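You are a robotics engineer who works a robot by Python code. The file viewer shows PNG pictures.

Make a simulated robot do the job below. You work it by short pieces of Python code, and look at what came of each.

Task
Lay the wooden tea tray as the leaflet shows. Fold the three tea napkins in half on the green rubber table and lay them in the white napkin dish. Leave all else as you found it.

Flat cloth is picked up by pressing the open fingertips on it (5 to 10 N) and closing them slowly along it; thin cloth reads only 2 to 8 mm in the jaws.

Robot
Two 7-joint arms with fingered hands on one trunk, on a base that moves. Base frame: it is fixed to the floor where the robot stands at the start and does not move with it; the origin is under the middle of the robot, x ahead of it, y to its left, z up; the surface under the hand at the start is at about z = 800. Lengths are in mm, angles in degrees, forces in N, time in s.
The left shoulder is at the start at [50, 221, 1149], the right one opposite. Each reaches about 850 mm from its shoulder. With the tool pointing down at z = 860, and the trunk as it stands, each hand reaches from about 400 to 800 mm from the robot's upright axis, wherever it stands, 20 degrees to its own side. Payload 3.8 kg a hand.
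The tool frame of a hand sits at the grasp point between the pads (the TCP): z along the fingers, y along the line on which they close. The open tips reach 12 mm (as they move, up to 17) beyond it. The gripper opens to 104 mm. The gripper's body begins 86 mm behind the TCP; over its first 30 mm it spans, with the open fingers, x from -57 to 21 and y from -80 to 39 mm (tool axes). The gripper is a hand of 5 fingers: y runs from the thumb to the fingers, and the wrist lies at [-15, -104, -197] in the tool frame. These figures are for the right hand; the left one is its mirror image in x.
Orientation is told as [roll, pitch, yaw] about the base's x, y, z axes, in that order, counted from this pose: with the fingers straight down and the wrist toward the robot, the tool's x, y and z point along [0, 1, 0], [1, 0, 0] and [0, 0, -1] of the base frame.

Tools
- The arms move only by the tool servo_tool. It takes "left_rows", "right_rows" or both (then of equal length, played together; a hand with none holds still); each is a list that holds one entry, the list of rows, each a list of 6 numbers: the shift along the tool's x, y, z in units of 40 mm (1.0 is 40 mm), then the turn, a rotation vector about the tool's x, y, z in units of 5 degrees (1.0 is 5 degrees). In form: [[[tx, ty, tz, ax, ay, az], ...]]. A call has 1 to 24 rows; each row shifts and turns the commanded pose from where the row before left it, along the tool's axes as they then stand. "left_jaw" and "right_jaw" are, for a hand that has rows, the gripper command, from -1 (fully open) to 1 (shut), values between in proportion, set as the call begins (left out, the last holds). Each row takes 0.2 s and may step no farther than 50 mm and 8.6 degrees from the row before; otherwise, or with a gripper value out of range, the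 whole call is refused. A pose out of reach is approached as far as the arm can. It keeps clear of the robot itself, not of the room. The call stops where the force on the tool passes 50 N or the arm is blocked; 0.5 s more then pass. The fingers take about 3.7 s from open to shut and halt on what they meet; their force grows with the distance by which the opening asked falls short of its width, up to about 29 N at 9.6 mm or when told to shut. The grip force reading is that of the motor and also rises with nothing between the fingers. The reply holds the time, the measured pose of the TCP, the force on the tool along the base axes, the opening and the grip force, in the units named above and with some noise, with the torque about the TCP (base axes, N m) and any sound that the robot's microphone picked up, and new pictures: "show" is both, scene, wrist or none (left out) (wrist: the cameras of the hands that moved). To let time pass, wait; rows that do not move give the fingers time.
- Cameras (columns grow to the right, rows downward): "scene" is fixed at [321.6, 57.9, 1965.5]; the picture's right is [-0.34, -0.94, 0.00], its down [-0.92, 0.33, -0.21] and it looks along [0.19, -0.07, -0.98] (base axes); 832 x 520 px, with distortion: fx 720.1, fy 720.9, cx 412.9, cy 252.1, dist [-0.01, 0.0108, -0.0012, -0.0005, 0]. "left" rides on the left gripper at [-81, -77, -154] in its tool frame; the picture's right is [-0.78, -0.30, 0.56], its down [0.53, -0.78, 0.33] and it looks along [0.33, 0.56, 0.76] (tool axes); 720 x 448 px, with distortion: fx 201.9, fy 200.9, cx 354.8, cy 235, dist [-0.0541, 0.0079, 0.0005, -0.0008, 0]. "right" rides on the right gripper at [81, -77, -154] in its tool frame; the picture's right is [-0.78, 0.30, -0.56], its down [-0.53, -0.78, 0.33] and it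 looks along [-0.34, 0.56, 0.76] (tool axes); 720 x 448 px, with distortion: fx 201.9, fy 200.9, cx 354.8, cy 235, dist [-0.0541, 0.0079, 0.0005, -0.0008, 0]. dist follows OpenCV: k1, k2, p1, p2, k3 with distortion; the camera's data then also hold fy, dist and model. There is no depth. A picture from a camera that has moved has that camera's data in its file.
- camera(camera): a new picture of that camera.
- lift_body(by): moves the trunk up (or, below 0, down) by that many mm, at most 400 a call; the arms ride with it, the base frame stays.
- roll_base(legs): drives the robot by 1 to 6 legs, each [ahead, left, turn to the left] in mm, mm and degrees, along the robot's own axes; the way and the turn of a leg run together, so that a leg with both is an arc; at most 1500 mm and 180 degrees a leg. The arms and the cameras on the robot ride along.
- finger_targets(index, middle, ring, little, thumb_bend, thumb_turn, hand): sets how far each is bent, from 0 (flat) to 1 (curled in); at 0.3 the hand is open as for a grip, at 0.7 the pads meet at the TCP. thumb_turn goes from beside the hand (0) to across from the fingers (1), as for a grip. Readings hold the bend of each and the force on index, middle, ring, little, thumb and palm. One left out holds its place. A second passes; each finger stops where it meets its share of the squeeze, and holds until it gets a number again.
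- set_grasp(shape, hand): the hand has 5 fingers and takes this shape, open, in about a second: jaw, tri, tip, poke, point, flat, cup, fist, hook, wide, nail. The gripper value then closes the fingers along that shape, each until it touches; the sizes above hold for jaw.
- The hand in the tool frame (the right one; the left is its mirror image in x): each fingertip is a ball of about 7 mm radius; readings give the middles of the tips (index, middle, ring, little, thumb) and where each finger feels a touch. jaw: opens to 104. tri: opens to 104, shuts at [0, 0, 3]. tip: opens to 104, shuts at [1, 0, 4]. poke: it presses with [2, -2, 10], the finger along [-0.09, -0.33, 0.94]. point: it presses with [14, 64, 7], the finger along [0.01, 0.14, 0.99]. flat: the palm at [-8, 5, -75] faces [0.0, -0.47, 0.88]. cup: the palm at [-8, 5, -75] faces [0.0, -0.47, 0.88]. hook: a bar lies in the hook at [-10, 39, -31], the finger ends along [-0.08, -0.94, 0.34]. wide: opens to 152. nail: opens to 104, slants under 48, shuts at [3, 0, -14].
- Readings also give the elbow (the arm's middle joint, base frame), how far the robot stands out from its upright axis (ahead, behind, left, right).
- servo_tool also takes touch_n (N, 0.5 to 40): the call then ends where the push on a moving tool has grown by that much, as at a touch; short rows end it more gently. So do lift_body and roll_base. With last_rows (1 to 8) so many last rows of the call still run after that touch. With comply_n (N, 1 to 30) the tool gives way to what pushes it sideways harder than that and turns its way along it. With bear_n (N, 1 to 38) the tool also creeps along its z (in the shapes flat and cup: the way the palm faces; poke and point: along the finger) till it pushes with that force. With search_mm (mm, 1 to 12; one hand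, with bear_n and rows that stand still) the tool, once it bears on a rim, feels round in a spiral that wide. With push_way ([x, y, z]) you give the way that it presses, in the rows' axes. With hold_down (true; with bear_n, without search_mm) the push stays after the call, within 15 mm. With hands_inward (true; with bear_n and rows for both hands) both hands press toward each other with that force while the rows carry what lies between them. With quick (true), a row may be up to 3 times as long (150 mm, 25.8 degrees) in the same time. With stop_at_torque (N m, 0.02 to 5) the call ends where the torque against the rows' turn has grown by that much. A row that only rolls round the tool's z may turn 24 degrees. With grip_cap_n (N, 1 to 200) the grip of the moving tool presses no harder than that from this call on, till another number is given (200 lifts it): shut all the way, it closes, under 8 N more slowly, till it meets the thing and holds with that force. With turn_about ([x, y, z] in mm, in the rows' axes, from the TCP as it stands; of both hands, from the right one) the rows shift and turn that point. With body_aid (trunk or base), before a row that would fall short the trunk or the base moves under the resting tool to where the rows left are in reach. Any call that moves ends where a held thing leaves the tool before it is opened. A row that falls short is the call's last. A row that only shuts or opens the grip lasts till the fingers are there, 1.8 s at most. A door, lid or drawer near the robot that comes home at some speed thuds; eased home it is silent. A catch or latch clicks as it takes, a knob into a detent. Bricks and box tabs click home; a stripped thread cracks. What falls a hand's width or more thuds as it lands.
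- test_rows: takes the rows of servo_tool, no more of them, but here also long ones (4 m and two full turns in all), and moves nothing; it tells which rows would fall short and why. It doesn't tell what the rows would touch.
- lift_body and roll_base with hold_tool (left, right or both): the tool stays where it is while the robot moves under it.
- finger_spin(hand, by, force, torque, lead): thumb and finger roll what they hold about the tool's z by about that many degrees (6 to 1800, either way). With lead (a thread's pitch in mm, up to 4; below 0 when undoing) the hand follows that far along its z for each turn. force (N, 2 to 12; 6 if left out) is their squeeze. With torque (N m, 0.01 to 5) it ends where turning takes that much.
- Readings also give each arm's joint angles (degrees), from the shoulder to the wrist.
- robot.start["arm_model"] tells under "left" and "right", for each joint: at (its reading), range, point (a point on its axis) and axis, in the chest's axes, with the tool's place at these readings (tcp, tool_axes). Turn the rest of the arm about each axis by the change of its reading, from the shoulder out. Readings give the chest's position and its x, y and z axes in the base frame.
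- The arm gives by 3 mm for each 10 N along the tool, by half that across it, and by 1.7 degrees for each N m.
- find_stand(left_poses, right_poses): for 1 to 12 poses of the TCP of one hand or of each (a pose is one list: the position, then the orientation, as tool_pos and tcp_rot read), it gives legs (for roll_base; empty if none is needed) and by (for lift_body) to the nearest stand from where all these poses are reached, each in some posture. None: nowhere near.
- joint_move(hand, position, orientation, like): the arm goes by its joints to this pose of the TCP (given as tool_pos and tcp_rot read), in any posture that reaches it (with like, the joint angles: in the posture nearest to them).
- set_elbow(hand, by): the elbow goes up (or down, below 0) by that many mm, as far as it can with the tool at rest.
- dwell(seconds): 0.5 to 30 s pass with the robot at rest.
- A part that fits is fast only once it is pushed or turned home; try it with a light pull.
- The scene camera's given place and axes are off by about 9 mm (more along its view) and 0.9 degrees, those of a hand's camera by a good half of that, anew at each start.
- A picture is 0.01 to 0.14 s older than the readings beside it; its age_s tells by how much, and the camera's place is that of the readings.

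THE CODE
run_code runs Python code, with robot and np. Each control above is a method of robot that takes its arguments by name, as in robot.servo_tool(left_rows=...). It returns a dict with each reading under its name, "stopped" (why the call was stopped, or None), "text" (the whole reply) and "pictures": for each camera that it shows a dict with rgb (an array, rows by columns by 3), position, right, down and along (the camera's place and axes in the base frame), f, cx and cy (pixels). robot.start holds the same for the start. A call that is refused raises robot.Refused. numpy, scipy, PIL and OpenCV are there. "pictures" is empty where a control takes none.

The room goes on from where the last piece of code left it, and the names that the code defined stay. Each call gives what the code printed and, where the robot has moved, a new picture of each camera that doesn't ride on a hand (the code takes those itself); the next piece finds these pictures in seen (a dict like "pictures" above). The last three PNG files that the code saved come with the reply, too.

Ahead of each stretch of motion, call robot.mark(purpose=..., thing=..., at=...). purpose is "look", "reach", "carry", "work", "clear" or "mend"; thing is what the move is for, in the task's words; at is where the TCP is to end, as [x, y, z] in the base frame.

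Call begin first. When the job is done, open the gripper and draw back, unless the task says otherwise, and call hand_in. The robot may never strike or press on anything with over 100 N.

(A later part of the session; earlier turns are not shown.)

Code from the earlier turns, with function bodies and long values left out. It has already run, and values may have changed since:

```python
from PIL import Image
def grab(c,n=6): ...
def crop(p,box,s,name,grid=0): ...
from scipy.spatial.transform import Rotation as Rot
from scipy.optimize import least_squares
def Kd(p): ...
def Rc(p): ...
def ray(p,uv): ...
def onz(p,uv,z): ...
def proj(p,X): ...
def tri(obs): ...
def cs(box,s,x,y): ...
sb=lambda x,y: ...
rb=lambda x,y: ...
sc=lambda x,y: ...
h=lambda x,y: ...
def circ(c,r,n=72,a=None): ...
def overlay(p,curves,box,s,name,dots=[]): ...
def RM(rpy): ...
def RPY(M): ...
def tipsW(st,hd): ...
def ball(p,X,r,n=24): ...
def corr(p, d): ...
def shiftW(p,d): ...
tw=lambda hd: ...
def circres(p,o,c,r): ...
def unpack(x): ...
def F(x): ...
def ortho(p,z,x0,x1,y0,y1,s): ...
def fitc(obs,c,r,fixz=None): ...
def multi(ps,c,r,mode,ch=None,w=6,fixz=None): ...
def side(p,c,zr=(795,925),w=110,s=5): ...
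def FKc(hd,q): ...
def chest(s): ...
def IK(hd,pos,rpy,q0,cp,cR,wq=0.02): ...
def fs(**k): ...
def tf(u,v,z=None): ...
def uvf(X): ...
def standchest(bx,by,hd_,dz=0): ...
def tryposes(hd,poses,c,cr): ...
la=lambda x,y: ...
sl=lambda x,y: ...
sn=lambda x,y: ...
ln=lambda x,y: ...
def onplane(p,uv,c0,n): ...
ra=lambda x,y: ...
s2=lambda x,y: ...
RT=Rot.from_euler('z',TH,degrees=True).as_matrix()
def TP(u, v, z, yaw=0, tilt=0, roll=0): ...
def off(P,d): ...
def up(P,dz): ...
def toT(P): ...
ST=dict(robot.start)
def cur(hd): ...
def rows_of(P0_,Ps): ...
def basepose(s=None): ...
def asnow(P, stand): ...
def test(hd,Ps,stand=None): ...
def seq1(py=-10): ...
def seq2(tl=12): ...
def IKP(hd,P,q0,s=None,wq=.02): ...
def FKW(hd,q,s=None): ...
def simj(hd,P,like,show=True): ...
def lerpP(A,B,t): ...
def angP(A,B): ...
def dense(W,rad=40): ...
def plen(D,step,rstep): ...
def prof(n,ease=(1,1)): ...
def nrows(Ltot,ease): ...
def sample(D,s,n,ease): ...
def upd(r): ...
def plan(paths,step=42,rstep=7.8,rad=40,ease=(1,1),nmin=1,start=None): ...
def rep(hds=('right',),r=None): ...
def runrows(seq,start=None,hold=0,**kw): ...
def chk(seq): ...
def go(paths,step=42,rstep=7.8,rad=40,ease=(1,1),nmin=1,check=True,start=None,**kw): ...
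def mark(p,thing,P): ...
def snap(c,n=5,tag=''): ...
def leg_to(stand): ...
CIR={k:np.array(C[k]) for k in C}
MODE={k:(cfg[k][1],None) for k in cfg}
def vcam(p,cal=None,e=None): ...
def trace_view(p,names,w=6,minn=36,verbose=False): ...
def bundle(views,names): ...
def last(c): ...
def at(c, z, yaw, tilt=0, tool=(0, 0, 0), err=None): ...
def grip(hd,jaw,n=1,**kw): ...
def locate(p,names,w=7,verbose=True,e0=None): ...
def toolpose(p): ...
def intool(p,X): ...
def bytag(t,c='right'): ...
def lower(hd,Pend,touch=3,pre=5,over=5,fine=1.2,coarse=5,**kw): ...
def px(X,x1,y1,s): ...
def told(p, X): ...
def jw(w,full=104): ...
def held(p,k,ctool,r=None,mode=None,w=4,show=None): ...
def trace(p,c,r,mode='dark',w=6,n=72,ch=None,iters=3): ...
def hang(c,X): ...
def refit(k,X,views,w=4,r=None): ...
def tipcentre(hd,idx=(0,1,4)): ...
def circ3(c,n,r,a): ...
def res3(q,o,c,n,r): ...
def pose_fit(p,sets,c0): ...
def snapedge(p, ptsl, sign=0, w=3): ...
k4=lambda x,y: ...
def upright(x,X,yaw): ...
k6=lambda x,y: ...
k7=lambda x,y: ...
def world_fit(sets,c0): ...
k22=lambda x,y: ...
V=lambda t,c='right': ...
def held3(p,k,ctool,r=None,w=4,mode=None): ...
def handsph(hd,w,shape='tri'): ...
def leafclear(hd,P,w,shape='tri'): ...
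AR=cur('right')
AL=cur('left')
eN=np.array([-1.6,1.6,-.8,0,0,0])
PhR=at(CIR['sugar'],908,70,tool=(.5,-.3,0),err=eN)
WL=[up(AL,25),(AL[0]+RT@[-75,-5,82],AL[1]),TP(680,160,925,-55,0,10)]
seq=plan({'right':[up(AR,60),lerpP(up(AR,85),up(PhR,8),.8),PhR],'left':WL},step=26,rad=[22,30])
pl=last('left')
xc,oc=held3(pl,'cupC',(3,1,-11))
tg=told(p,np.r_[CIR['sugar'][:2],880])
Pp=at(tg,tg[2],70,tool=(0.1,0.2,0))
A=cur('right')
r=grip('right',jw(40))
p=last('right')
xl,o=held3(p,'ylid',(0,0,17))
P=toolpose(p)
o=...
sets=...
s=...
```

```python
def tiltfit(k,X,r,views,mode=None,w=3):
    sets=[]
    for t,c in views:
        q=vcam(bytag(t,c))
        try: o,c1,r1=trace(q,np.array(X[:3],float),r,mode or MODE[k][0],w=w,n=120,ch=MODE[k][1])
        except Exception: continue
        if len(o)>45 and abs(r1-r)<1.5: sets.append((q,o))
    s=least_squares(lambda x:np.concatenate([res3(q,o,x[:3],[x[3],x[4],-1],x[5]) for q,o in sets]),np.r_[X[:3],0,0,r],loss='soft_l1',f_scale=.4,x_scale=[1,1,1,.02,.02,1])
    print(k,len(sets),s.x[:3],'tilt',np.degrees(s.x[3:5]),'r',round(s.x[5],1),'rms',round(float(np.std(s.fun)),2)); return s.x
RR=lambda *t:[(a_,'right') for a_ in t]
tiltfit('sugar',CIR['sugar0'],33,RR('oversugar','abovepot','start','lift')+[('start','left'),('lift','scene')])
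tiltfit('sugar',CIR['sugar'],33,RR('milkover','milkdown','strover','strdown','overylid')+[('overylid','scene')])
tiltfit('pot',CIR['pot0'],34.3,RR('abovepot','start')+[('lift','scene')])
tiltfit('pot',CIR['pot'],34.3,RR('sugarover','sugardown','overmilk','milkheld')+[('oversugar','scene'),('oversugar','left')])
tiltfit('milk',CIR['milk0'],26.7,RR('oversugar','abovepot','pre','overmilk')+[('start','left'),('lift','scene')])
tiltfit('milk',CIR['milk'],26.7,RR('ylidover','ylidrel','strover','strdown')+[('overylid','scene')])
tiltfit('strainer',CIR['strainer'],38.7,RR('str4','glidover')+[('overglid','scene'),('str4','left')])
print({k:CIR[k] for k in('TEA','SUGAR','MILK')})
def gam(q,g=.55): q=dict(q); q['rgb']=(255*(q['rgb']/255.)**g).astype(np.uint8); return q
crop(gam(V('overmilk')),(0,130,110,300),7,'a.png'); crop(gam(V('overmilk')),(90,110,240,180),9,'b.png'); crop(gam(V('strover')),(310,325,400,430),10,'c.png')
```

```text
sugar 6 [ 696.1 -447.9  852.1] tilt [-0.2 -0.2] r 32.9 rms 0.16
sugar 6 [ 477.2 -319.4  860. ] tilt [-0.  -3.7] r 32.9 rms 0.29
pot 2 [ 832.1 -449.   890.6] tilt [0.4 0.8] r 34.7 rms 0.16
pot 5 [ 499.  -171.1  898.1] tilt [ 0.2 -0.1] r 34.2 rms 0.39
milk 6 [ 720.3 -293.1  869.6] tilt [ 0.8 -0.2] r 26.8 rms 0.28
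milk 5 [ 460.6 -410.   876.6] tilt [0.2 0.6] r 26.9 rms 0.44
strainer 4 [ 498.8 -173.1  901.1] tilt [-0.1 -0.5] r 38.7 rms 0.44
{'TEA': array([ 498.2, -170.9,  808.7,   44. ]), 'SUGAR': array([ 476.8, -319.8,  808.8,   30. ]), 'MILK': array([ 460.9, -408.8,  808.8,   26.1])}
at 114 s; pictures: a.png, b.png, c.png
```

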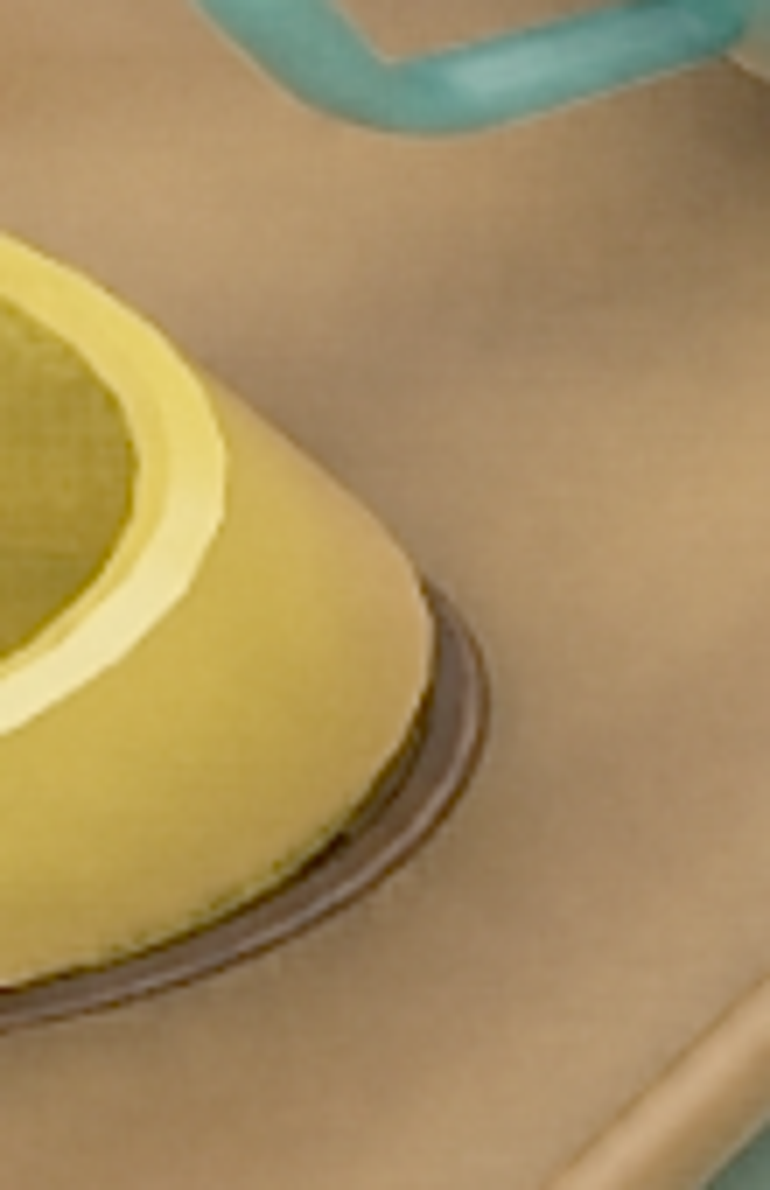

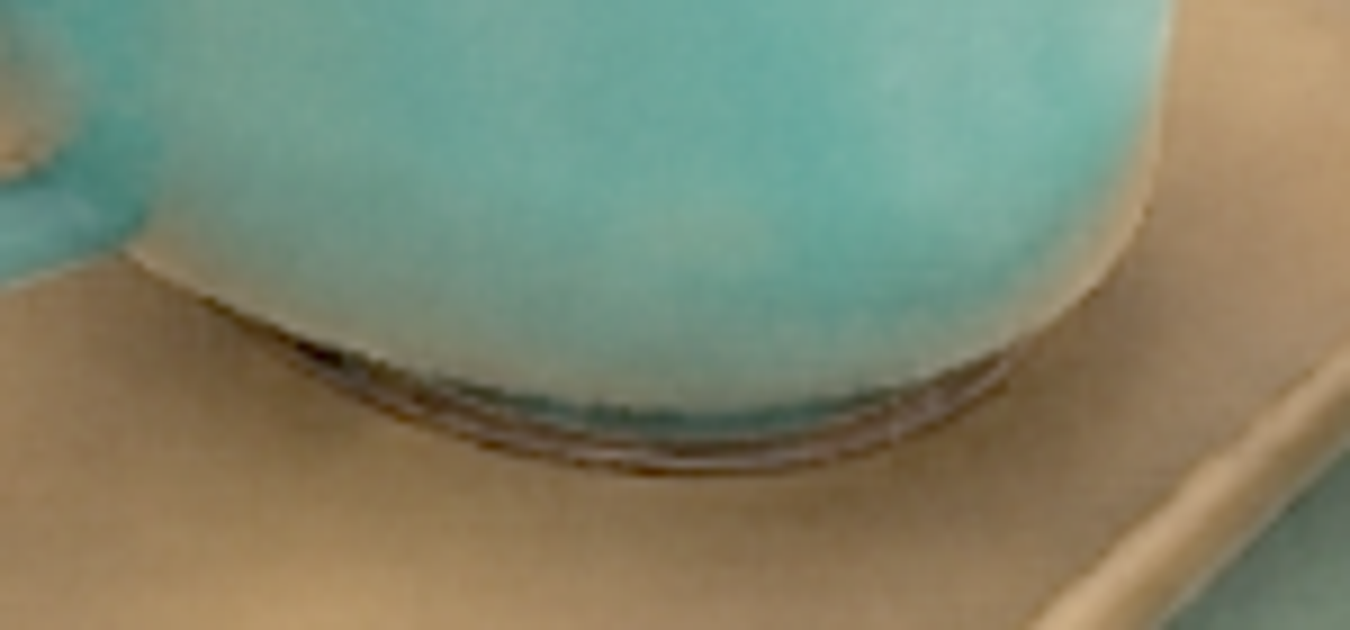

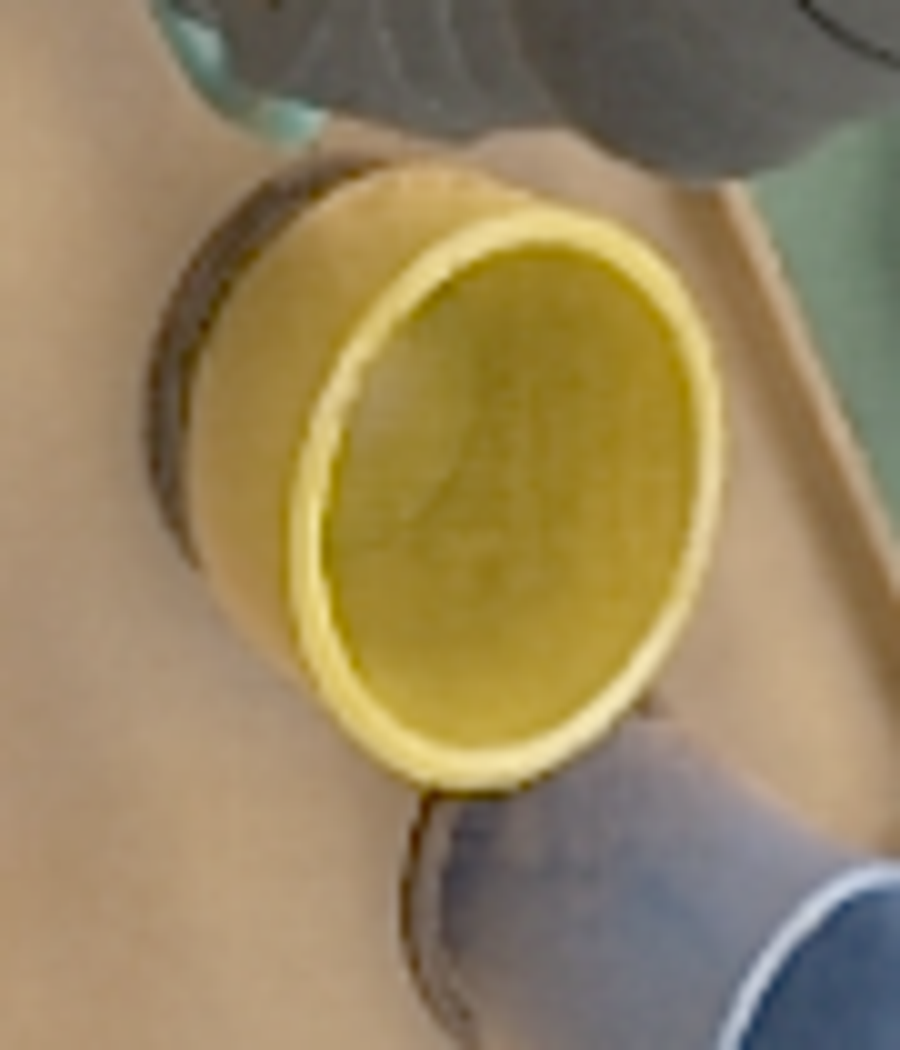

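```python
p=bytag('ylidrel'); q=vcam(p); k5=lambda x,y:cs((260,190),5,x,y)
o,c1,r1=trace(q,np.r_[CIR['sugar'][:2],863],36,'fall',w=3,n=180,ch=[1,0,0]); 
u=(o+.5-[260,190])*5; keep=((u[:,0]<425)&(u[:,1]<560))|((u[:,0]<350)&(u[:,1]<620))|((u[:,0]>535)&(u[:,1]>360)&(u[:,1]<470)); o=o[keep]
snap('scene',8,'ylidrel'); qs=vcam(last('scene')); os_,c1,r1=trace(qs,np.r_[CIR['sugar'][:2],863],36,'fall',w=3,n=180,ch=[1,0,0]); os_=os_[os_[:,1]>228]
kt=k5(476,411)
def f(x):
    n=np.array([x[3],x[4],-1.]); n/=np.linalg.norm(n)
    return np.concatenate([res3(q,o,x[:3],n,36.),res3(qs,os_,x[:3],n,36.)*.5,(proj(q,x[:3]-21.2*n)-kt)*2])
s=least_squares(f,np.r_[CIR['sugar'][:2],863,0,0],loss='soft_l1',f_scale=.4,x_scale=[1,1,1,.02,.02]); print(s.x[:3],np.degrees(s.x[3:]),np.std(s.fun),s.fun[-2:])
overlay(q,[],(260,190,440,370),5,'a.png',[o,[kt]])
a_=np.hstack([np.array(Image.fromarray(gam(v)['rgb']).crop((560,195,630,265)).resize((700,700),Image.BICUBIC)) for v in (bytag('overylid','scene'),last('scene'))]); Image.fromarray(a_).save('b.png')
```

```text
[ 477.1 -320.6  862.1] [ 0.4 -3. ] 0.22033585635434133 [ 2.4 -0. ]
at 114 s; pictures: a.png, b.png
```

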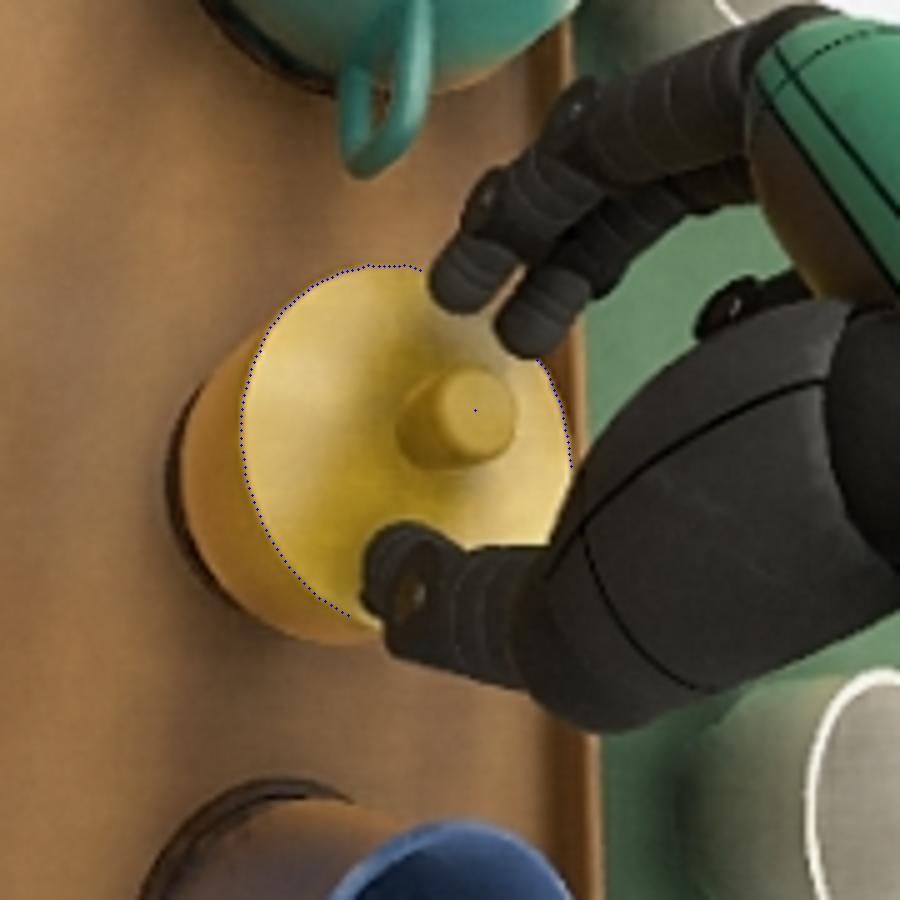

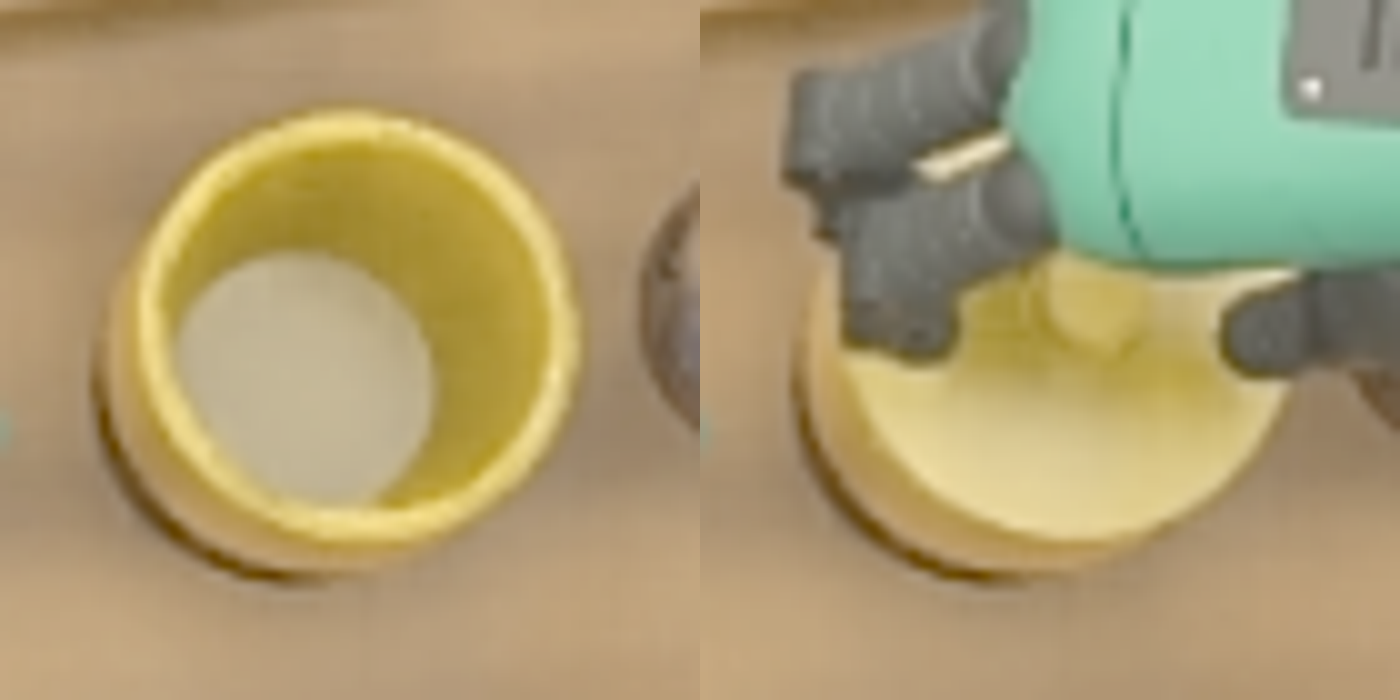

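```python
p=bytag('ylidrel'); A=cur('right')
t_=told(p,[477.2,-320.5,843]); Pg=at(t_,t_[2],52,tool=(0,.3,0))
mark('mend','sugar bowl',Pg)
r=runrows({'right':[lerpP(A,up(Pg,37),t) for t in (.08,.2,.35,.5,.65,.8,.92,1)]},right_jaw=jw(88))
assert ST['right_width']>82
r=go({'right':[Pg]},step=16)
r=grip('right',1,n=2,grip_cap_n=8); print(r.get('right_touch'),tipcentre('right'))
snap('right',6,'sugar2'); p2=last('right'); locate(p2,['CUP1','CUP2','CUP3','cupA','cupB'],e0=p['err'],w=3)
q=vcam(p2); o,c1,r1=trace(q,np.r_[CIR['sugar'][:2],862],36,'fall',w=3,n=180,ch=[1,0,0]); overlay(q,[],(260,190,440,370),5,'a.png',[o])
```

```text
right T [ 527.4 -234.7  879.9   52.     0.3   -0.1] F [0.3 0.  0. ] w 88.9 gf 0.1 ff [0.0, 0.0, 0.0, 0.0, 0.0, 0.0] q [87, 103, -71, 138, 107, -53, -21]
t 116.2 stopped: None {'left_touch': [[-7.9, 35.7, 3.5], [6.6, 36.6, 2.6], None, None, [-0.4, -31.9, 2.5]], "right joints allow a turn about the tool's z of": [10.0, -180.0]}
right T [ 527.7 -233.1  843.6   52.1   -0.5    0.2] F [0.4 0.1 0.1] w 88.9 gf 0.1 ff [0.0, 0.0, 0.0, 0.0, 0.1, 0.0] q [83, 102, -74, 137, 102, -49, -21]
t 117.5 stopped: None {'left_touch': [[-7.4, 34.7, 4.1], [8.7, 36.6, 5.1], None, None, [-1.2, -31.8, 2.9]], "right joints allow a turn about the tool's z of": [10.0, -180.0]}
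right T [ 528.1 -232.5  844.    52.1   -0.4    0.2] F [1.  1.7 0.4] w 65.1 gf 8.0 ff [4.4, 3.5, 0.0, 0.0, 5.9, 0.0] q [83, 102, -74, 137, 102, -49, -21]
t 119.7 stopped: None {'left_mean force': [0.37, -0.03, -1.19], 'left_touch': [[-9.6, 35.0, 4.4], [6.3, 36.8, 4.4], None, None, [-0.7, -32.0, 2.8]], 'right_mean force': [0.73, 0.81, 0.3], 'right_touch': [[6.7, 33.4, 3.2], [-8.7, 33.3, 4.1], None, None, [0.4, -35.2, 4.0]], "right joints allow a turn about the tool's z of": [10.0, -180.0]}
 tips [[9.4, 36.5, 3.7], [-8.9, 38.1, 3.7], [-25.1, -7.4, -60.6], [-35.9, -7.8, -66.6], [1.0, -40.8, 3.2]]
[[6.7, 33.4, 3.2], [-8.7, 33.3, 4.1], None, None, [0.4, -35.2, 4.0]] [-3.1 -1.2 39.8]
err [-1.46, 1.69, -0.94, 0.22, 0.04, 0.15] {'CUP1': (72, 0.14), 'CUP2': (70, 0.28), 'CUP3': (37, 0.53), 'cupA': (49, 0.19)}
at 120 s; pictures: scene, a.png
```

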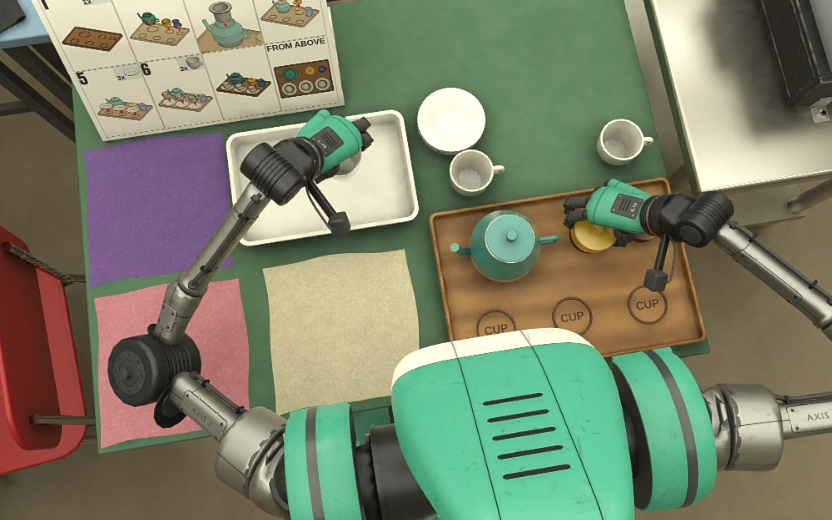

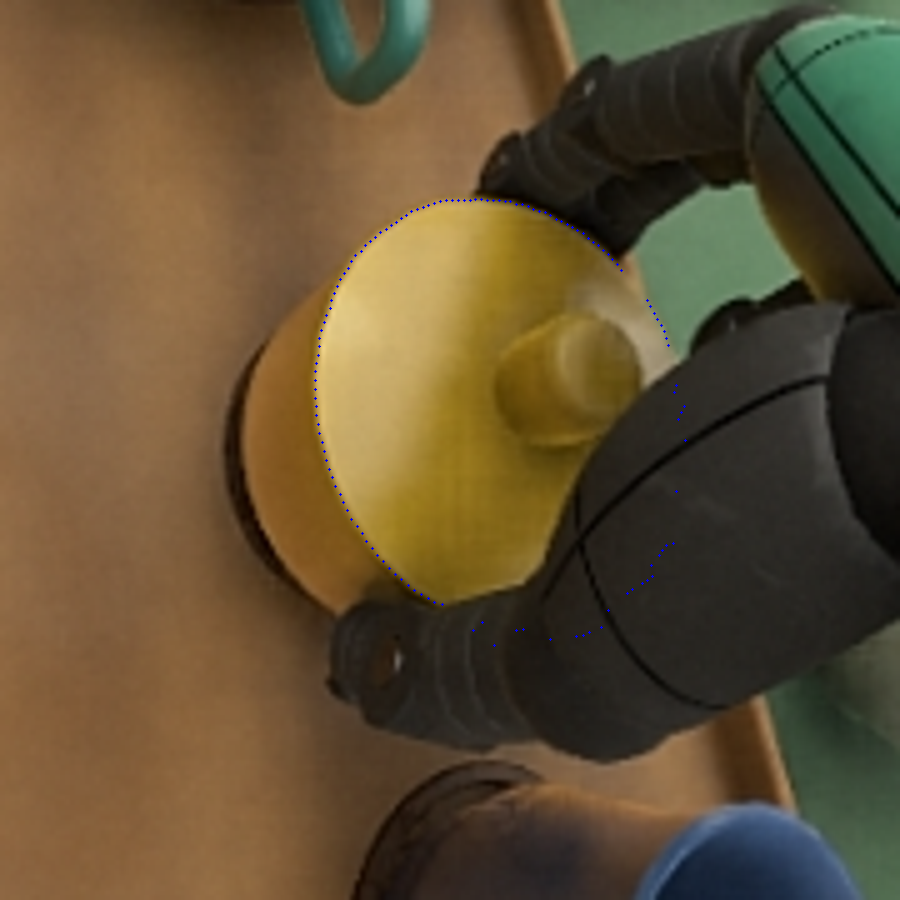

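```python
def lidfit(q,o,kt,c0,r=36.,hk=20.6,extra=[]):
    def f(x):
        n=np.array([x[3],x[4],-1.]); n/=np.linalg.norm(n)
        return np.concatenate([res3(q,o,x[:3],n,r),(proj(q,x[:3]-hk*n)-kt)*2]+[res3(q_,o_,x[:3],n,r)*.6 for q_,o_ in extra])
    s=least_squares(f,np.r_[c0,0,0],loss='soft_l1',f_scale=.4,x_scale=[1,1,1,.02,.02]); x=s.x; print('lid',x[:3],'tilt',np.degrees(x[3:]),'foot',x[:2]+55*x[3:],'rms',round(float(np.std(s.fun)),2),f(x)[len(o):len(o)+2]); return x
u=(o+.5-[260,190])*5; oo=o[((u[:,1]<350))|((u[:,0]<440)&(u[:,1]<605))]
snap('scene',8,'sugar2'); qs=vcam(last('scene')); os_,c1,r1=trace(qs,np.r_[CIR['sugar'][:2],863],36,'fall',w=3,n=180,ch=[1,0,0]); os_=os_[os_[:,1]>230]
x=lidfit(q,oo,k5(597,366),np.r_[CIR['sugar'][:2],862],extra=[(qs,os_)])
x=lidfit(q,oo,k5(597,366),np.r_[CIR['sugar'][:2],862])
a_=np.hstack([np.array(Image.fromarray(gam(v)['rgb']).crop((560,195,630,265)).resize((700,700),Image.BICUBIC)) for v in (bytag('ylidrel','scene'),last('scene'))]); Image.fromarray(a_).save('b.png')
crop(gam(q,.7),(350,240,400,290),16,'a.png',5)
```

```text
lid [ 475.1 -319.9  862.4] tilt [ 2.4 -2.6] foot [ 477.4 -322.5] rms 0.15 [0.4 0.5]
lid [ 475.5 -319.8  861.9] tilt [ 2.6 -2.5] foot [ 478.  -322.2] rms 0.16 [-0.1  0.5]
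at 120 s; pictures: b.png, a.png
```

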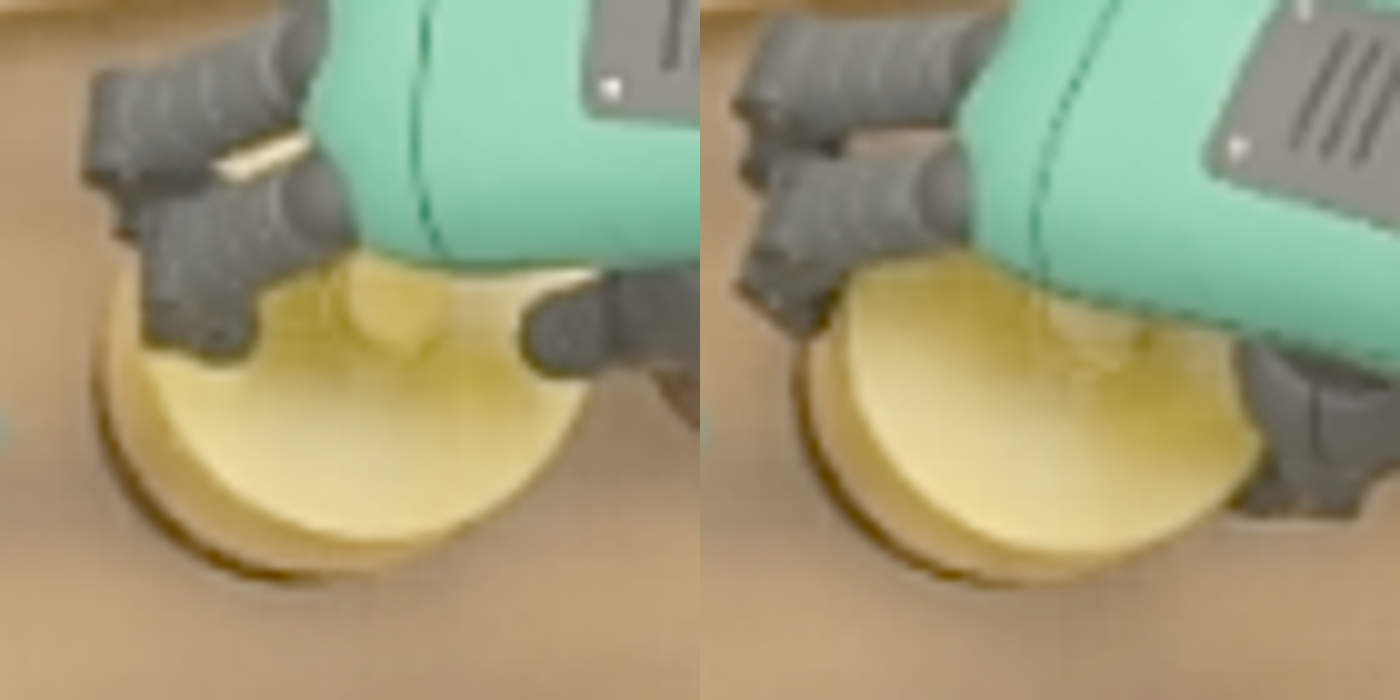

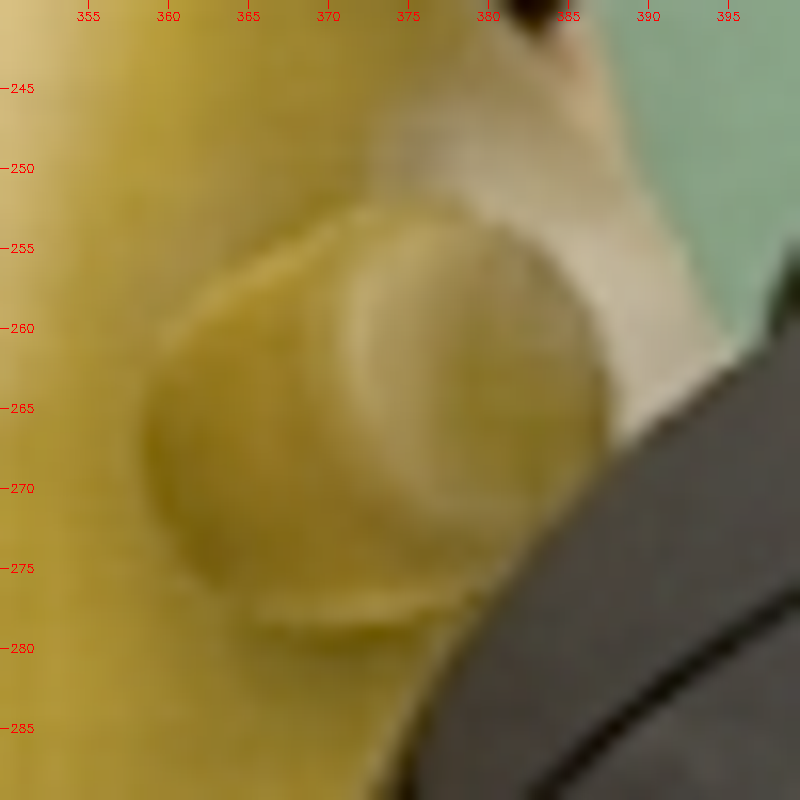

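```python
P=toolpose(p2); n=np.r_[np.radians([2.2,-2.6]),-1]; n/=np.linalg.norm(n)
foot=np.array([477.4,-322.5,807.6]); ft=(foot-P[0])@P[1]; nt=n@P[1]; print(ft,np.degrees(nt[:2]))
A=cur('right'); xs=np.r_[ft,nt[:2]/nt[2]]
Pp=upright(xs,told(p2,[476.8,-319.6,806.6]),52); print(toT(A),toT(Pp))
mark('mend','sugar bowl',Pp)
Ps=[up(A,1.5),up(lerpP(A,Pp,.5),3.5),up(Pp,4.5),up(Pp,4)]+[up(Pp,4-1.*i) for i in range(1,10)]
r=runrows({'right':Ps},touch_n=3.5); print(ST['right_torque'])
snap('right',6,'sugar3'); p3=last('right'); locate(p3,['CUP1','CUP2','CUP3','cupA','cupB'],e0=p2['err'],w=3)
q=vcam(p3); o,c1,r1=trace(q,np.r_[CIR['sugar'][:2],862],36,'fall',w=3,n=180,ch=[1,0,0]); u=(o+.5-[260,190])*5; oo=o[((u[:,1]<350))|((u[:,0]<440)&(u[:,1]<605))]
overlay(q,[],(260,190,440,370),5,'b.png',[oo]); crop(gam(q,.7),(350,240,400,290),16,'a.png',5)
x=lidfit(q,oo,k5(597,366),np.r_[CIR['sugar'][:2],862])
```

```text
[-2.1 -1.8 35.5] [-3.8  0.2]
[ 528.1 -232.5  844.    52.1   -0.4    0.2] [ 528.6 -231.2  843.    52.    -0.2    3.8]
right T [ 529.  -232.2  842.2   52.1   -0.2    3.6] F [-0.3 -0.1  1.8] w 65.0 gf 8.3 ff [3.8, 3.2, 0.1, 0.0, 7.2, 0.0] q [82, 101, -74, 135, 106, -50, -23]
t 122.4 stopped: stopped in row 11 (right hand): the force on the tool changed by as much as was asked; the commanded pose now lies on the row's line, as far along as the tool got {'left_touch': [[-7.9, 35.4, 3.5], [6.7, 36.1, 4.3], None, None, [-1.9, -31.7, 3.4]], 'right_touch': [[7.2, 31.8, 4.0], [-8.1, 33.4, 3.9], None, None, [-0.3, -35.8, 3.7]], "right joints allow a turn about the tool's z of": [20.0, -180.0], 'stopped in row 11 (right hand)': "the force on the tool changed by as much as was asked; the commanded pose now lies on the row's line, as far along as the tool got"}
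[-0.05, 0.08, 0.01]
err [-1.43, 1.73, -0.94, 0.2, 0.06, 0.15] {'CUP1': (72, 0.13), 'CUP2': (72, 0.27), 'CUP3': (37, 0.62), 'cupA': (50, 0.18)}
lid [ 477.  -320.4  860. ] tilt [0.1 0.2] foot [ 477.1 -320.2] rms 0.14 [0.1 0.3]
at 122 s; pictures: scene, b.png, a.png
```

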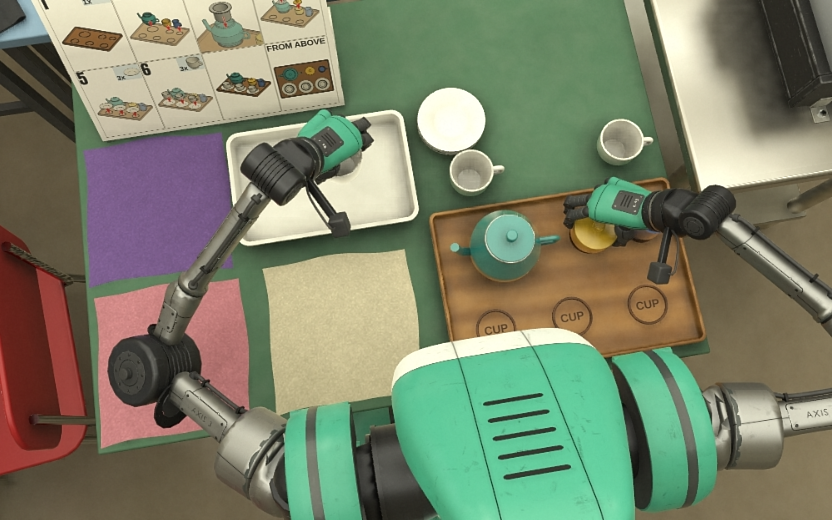

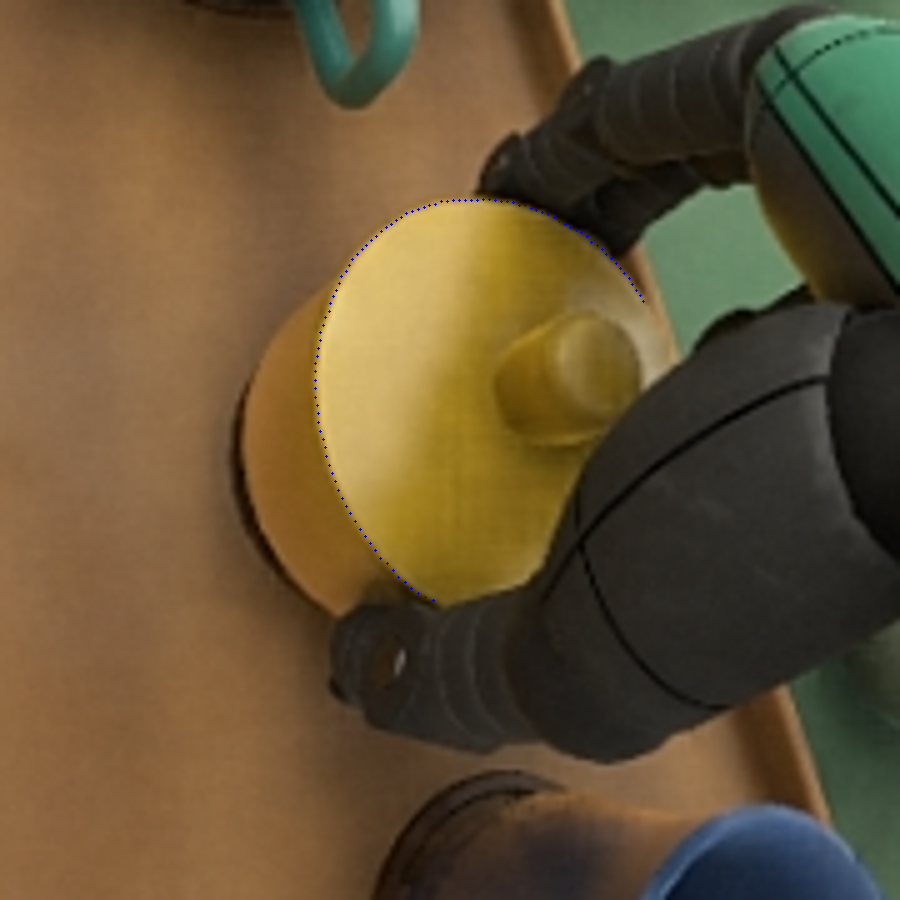

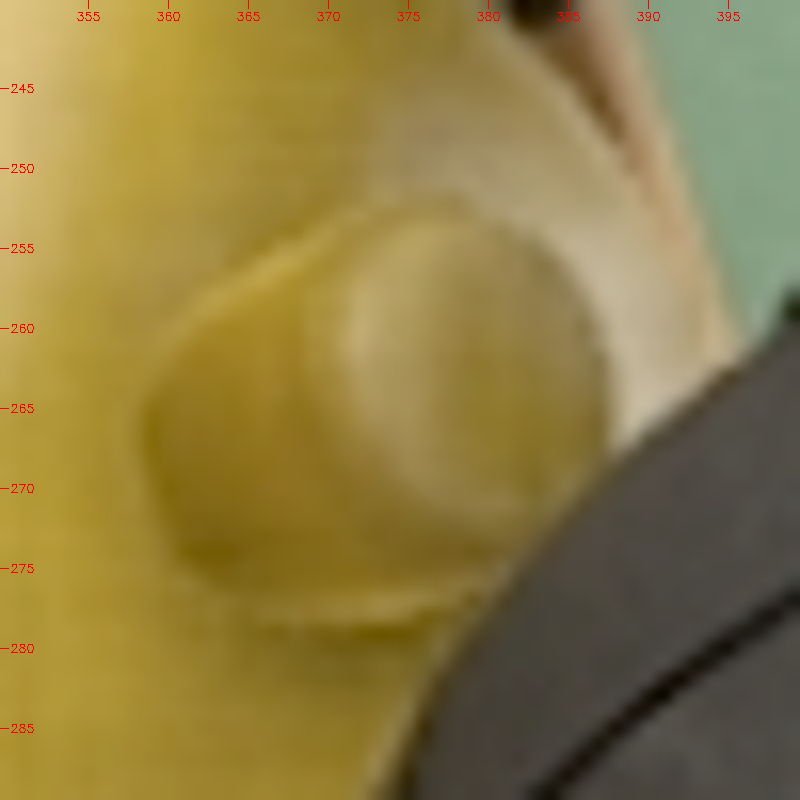

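```python
A=cur('right'); mark('clear','sugar bowl',up(A,80))
r=grip('right',jw(88))
def fchest(stand,lift=0):
    # chest pose at a future stand; lift relative to the start height (linear from the two known heights)
    k=-lift/80; c=np.array([10.4+30.5*k,0,1154.3-84.3*k]); pit=8+6.1*k
    b=RT@np.array([stand[0],stand[1],0.]); Rz=RT@Rot.from_euler('z',stand[2],degrees=True).as_matrix()
    return b+Rz@c,Rz@Rot.from_euler('y',pit,degrees=True).as_matrix()
def test2(hd,Ps,stand,lift):
    c1,R1_=fchest(stand,lift); c0_,R0_=chest(ST); Q_=R0_@R1_.T
    return test(hd,[(c0_+Q_@(P[0]-c1),Q_@P[1]) for P in Ps]).split('\n')[0][:170]
def sq_s(y1=52,y2=50,y3=45):
    o=[]
    for (u,v),yw,z in (((394,-176),y2,832),((394,-49),y1,825),((394,-304),y3,817)):
        o+=[TP(756,-36,880,45),TP(756,-36,z,45),TP(740,-50,900,45),TP(600,-150,950,45),TP(u+20,v,950 if v>-200 else 920,yw),TP(u,v,860,yw),TP(u,v,822,yw)]
    return o
sq_c=[TP(653,-51,900,20),TP(653,-51,843,20),TP(653,-51,900,20),TP(560,-170,960,20),TP(400,-176,940,20),TP(394,-176,856,20),TP(666,-307,900,20),TP(666,-307,843,20),TP(600,-307,940,20),TP(400,-304,930,26),TP(394,-304,856,26)]
for stand_ in ((30,20,0),(50,20,0),(50,50,0),(65,40,0)):
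    for lf_ in (-40,0,40):
        print(stand_,lf_,'\n  ',test2('right',sq_s(),stand_,lf_),'\n  ',test2('right',sq_c,stand_,lf_))
```

```text
right T [ 528.1 -232.   841.7   52.1   -0.1    3.6] F [0.4 0.  0.2] w 88.9 gf 0.2 ff [0.1, 0.0, 0.0, 0.0, 0.0, 0.1] q [82, 101, -74, 135, 106, -49, -23]
t 124.0 stopped: None {'left_mean force': [0.32, -0.04, -1.2], 'left_touch': [[-8.4, 34.3, 4.0], [6.8, 36.8, 4.4], None, None, [-1.0, -32.4, 3.0]], 'right_mean force': [0.35, 0.0, 0.65], "right joints allow a turn about the tool's z of": [20.0, -180.0]}
 tips [[9.1, 50.5, 3.9], [-9.4, 50.8, 4.2], [-25.3, -7.0, -57.8], [-35.9, -7.8, -61.7], [-0.2, -51.5, 3.4]]
(30, 20, 0) -40 
   every row is in reach 
   right hand would fall short: row 5, 6 (row 5: joint 4 at its end (1 is at the shoulder); short by 35.0 mm and 0.0 degrees; another posture of the arm reaches the last pos
(30, 20, 0) 0 
   right hand would fall short: row 2, 9, 16 (row 2: the arm is stretched; short by 30.0 mm and 0.0 degrees; another posture of the arm reaches the last pose; with body_aid  
   right hand would fall short: row 5, 6 (row 5: joint 4 at its end (1 is at the shoulder); short by 22.0 mm and 0.0 degrees; another posture of the arm reaches the last pos
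(30, 20, 0) 40 
   right hand would fall short: row 1, 2, 3, 8, 9, 10, 15, 16, 17 (row 1: the arm is stretched; short by 23.0 mm and 1.0 degrees; another posture of the arm reaches the last 
   every row is in reach
(50, 20, 0) -40 
   right hand would fall short: row 6, 7, 13, 14 (row 6: joint 4 at its end (1 is at the shoulder); short by 70.0 mm and 0.0 degrees; another posture of the arm reaches the  
   right hand would fall short: row 5, 6, 7 (row 5: joint 4 at its end (1 is at the shoulder); short by 54.0 mm and 0.0 degrees; another posture of the arm reaches the last 
(50, 20, 0) 0 
   every row is in reach 
   right hand would fall short: row 5, 6 (row 5: joint 4 at its end (1 is at the shoulder); short by 42.0 mm and 0.0 degrees; another posture of the arm reaches the last pos
(50, 20, 0) 40 
   right hand would fall short: row 1, 2, 9, 16 (row 1: the arm is stretched; short by 3.0 mm and 0.0 degrees; another posture of the arm reaches the last pose; with body_ai 
   right hand would fall short: row 5, 6 (row 5: joint 4 at its end (1 is at the shoulder); short by 22.0 mm and 0.0 degrees; another posture of the arm reaches the last pos
(50, 50, 0) -40 
   right hand would fall short: row 6, 13, 14 (row 6: joint 4 at its end (1 is at the shoulder); short by 12.0 mm and 0.0 degrees; another posture of the arm reaches the las 
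   right hand would fall short: row 5, 6, 7 (row 5: joint 4 at its end (1 is at the shoulder); short by 50.0 mm and 0.0 degrees; another posture of the arm reaches the last 
(50, 50, 0) 0 
   every row is in reach 
   right hand would fall short: row 5, 6 (row 5: joint 4 at its end (1 is at the shoulder); short by 38.0 mm and 0.0 degrees; another posture of the arm reaches the last pos
(50, 50, 0) 40 
   right hand would fall short: row 2, 9, 16 (row 2: the arm is stretched; short by 34.0 mm and 0.0 degrees; another posture of the arm reaches the last pose; with body_aid  
   right hand would fall short: row 5, 6 (row 5: joint 4 at its end (1 is at the shoulder); short by 16.0 mm and 0.0 degrees; another posture of the arm reaches the last pos
(65, 40, 0) -40 
   right hand would fall short: row 6, 7, 12, 13, 14 (row 6: joint 4 at its end (1 is at the shoulder); short by 93.0 mm and 0.0 degrees; another posture of the arm reaches  
   right hand would fall short: row 5, 6, 7 (row 5: joint 4 at its end (1 is at the shoulder); short by 67.0 mm and 0.0 degrees; another posture of the arm reaches the last 
(65, 40, 0) 0 
   right hand would fall short: row 13 (row 13: joint 4 at its end (1 is at the shoulder); short by 81.0 mm and 0.0 degrees; another posture of the arm reaches the last pose 
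   right hand would fall short: row 5, 6, 7 (row 5: joint 4 at its end (1 is at the shoulder); short by 55.0 mm and 0.0 degrees; another posture of the arm reaches the last 
(65, 40, 0) 40 
   every row is in reach 
   right hand would fall short: row 5, 6 (row 5: joint 4 at its end (1 is at the shoulder); short by 35.0 mm and 0.0 degrees; another posture of the arm reaches the last pos
at 124 s; pictures: scene
```

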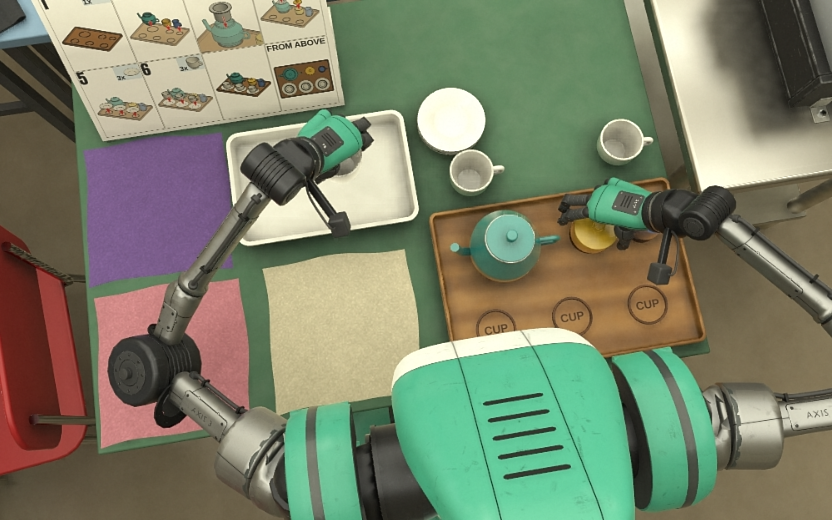

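```python
eS=np.array([0,3.5,-.8,0,0,0]); Ph=at(CIR['saucer'],885,45,tool=(-3,0,0),err=eS)
mark('reach','saucer',Ph)
r=upd(robot.lift_body(by=80)); rep(['right','left'],r); print(ST['chest position'],ST['chest axes'])
A=cur('right')
r=go({'right':[TP(680,-130,925,47),Ph]},rad=50,right_jaw=-1)
lg=leg_to((52,30,0)); print(lg)
r=upd(robot.roll_base(legs=[lg],hold_tool='right')); rep(['right','left'],r); print(uvf(np.array(ST['robot x, y, heading'])),ST['robot x, y, heading'])
r=upd(robot.set_grasp(shape='wide',hand='right')); print(ST['right_fingertips'])
snap('right',6,'oversaucer'); p=last('right'); snap('left',6,'oversaucer'); pl=last('left'); snap('scene',6,'oversaucer')
locate(p,['cupA','cupB','saucer','CUP1'],e0=eS,w=4)
overlay(vcam(p),[circ(CIR[k][:3],CIR[k][3]) for k in p['ob']],(0,0,720,448),2.2,'a.png',list(p['ob'].values()))
Image.fromarray(pl['rgb']).resize((1440,896),Image.BICUBIC).save('b.png')
```

```text
right T [ 529.1 -232.2  920.7   52.2   -0.3    3.8] F [ 0.4 -0.1 -0.1] w 88.9 gf 0.1 ff [0.0, 0.0, 0.0, 0.0, 0.0, 0.0] q [49, 96, -49, 129, 106, -48, -24]
left T [ 680.8  160.2 1005.2  -54.8   -0.3    9.9] F [ 0.3  0.1 -1.7] w 63.8 gf 8.6 ff [4.1, 4.5, 0.0, 0.1, 8.5, 0.1] q [63, 42, -37, 107, 67, -84, -12]
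t 125.6 stopped: None {'left_touch': [[-7.9, 35.1, 4.1], [7.1, 36.6, 4.3], None, None, [-1.1, -32.8, 3.4]]}
[154.9, -7.3, 1155.2] [[0.9756, -0.1704, -0.1387], [0.172, 0.9851, 0.0], [0.1366, -0.0239, 0.9903]]
right T [755.1 -37.8 887.9  44.9  -0.1  -0.1] F [ 0.6 -0.2  0.2] w 96.0 gf 0.0 ff [0.0, 0.1, 0.0, 0.0, 0.0, 0.0] q [69, 30, -59, 82, 64, -64, -2]
t 128.0 stopped: None {'left_touch': [[-8.0, 35.2, 4.1], [7.1, 37.3, 3.5], None, None, [-2.1, -32.7, 3.4]], "right joints allow a turn about the tool's z of": [140.0, -60.0]}
[-90.93518142751977, 10.992308479989834, -0.1999999999999993]
right T [755.9 -38.5 888.   44.7  -0.   -0.1] F [ 0.3 -0.2  0.1] w 96.0 gf 0.1 ff [0.1, 0.0, 0.1, 0.0, 0.0, 0.0] q [79, 13, -56, 44, 70, -61, -24]
left T [ 590.2  169.  1006.4  -55.    -0.2    9.9] F [ 0.1  0.3 -1.3] w 63.8 gf 9.3 ff [4.1, 4.5, 0.0, 0.1, 8.4, 0.1] q [63, 42, -37, 107, 67, -84, -12]
t 130.8 stopped: None {'left_touch': [[-8.3, 35.4, 3.4], [8.0, 37.7, 3.5], None, None, [-1.9, -32.4, 2.6]]}
[56.4 28.3] [60.5, 18.0, -9.9]
[[5.3, 80.9, -12.7], [-11.0, 80.6, -11.3], [-29.1, 74.0, -11.1], [-46.2, 66.9, -27.8], [-1.4, -83.0, -14.2]]
err [-1.0, 4.26, -1.15, 0.05, -0.21, 0.1] {'cupA': (72, 0.23), 'saucer': (72, 0.23)}
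at 132 s; pictures: scene, a.png, b.png
```

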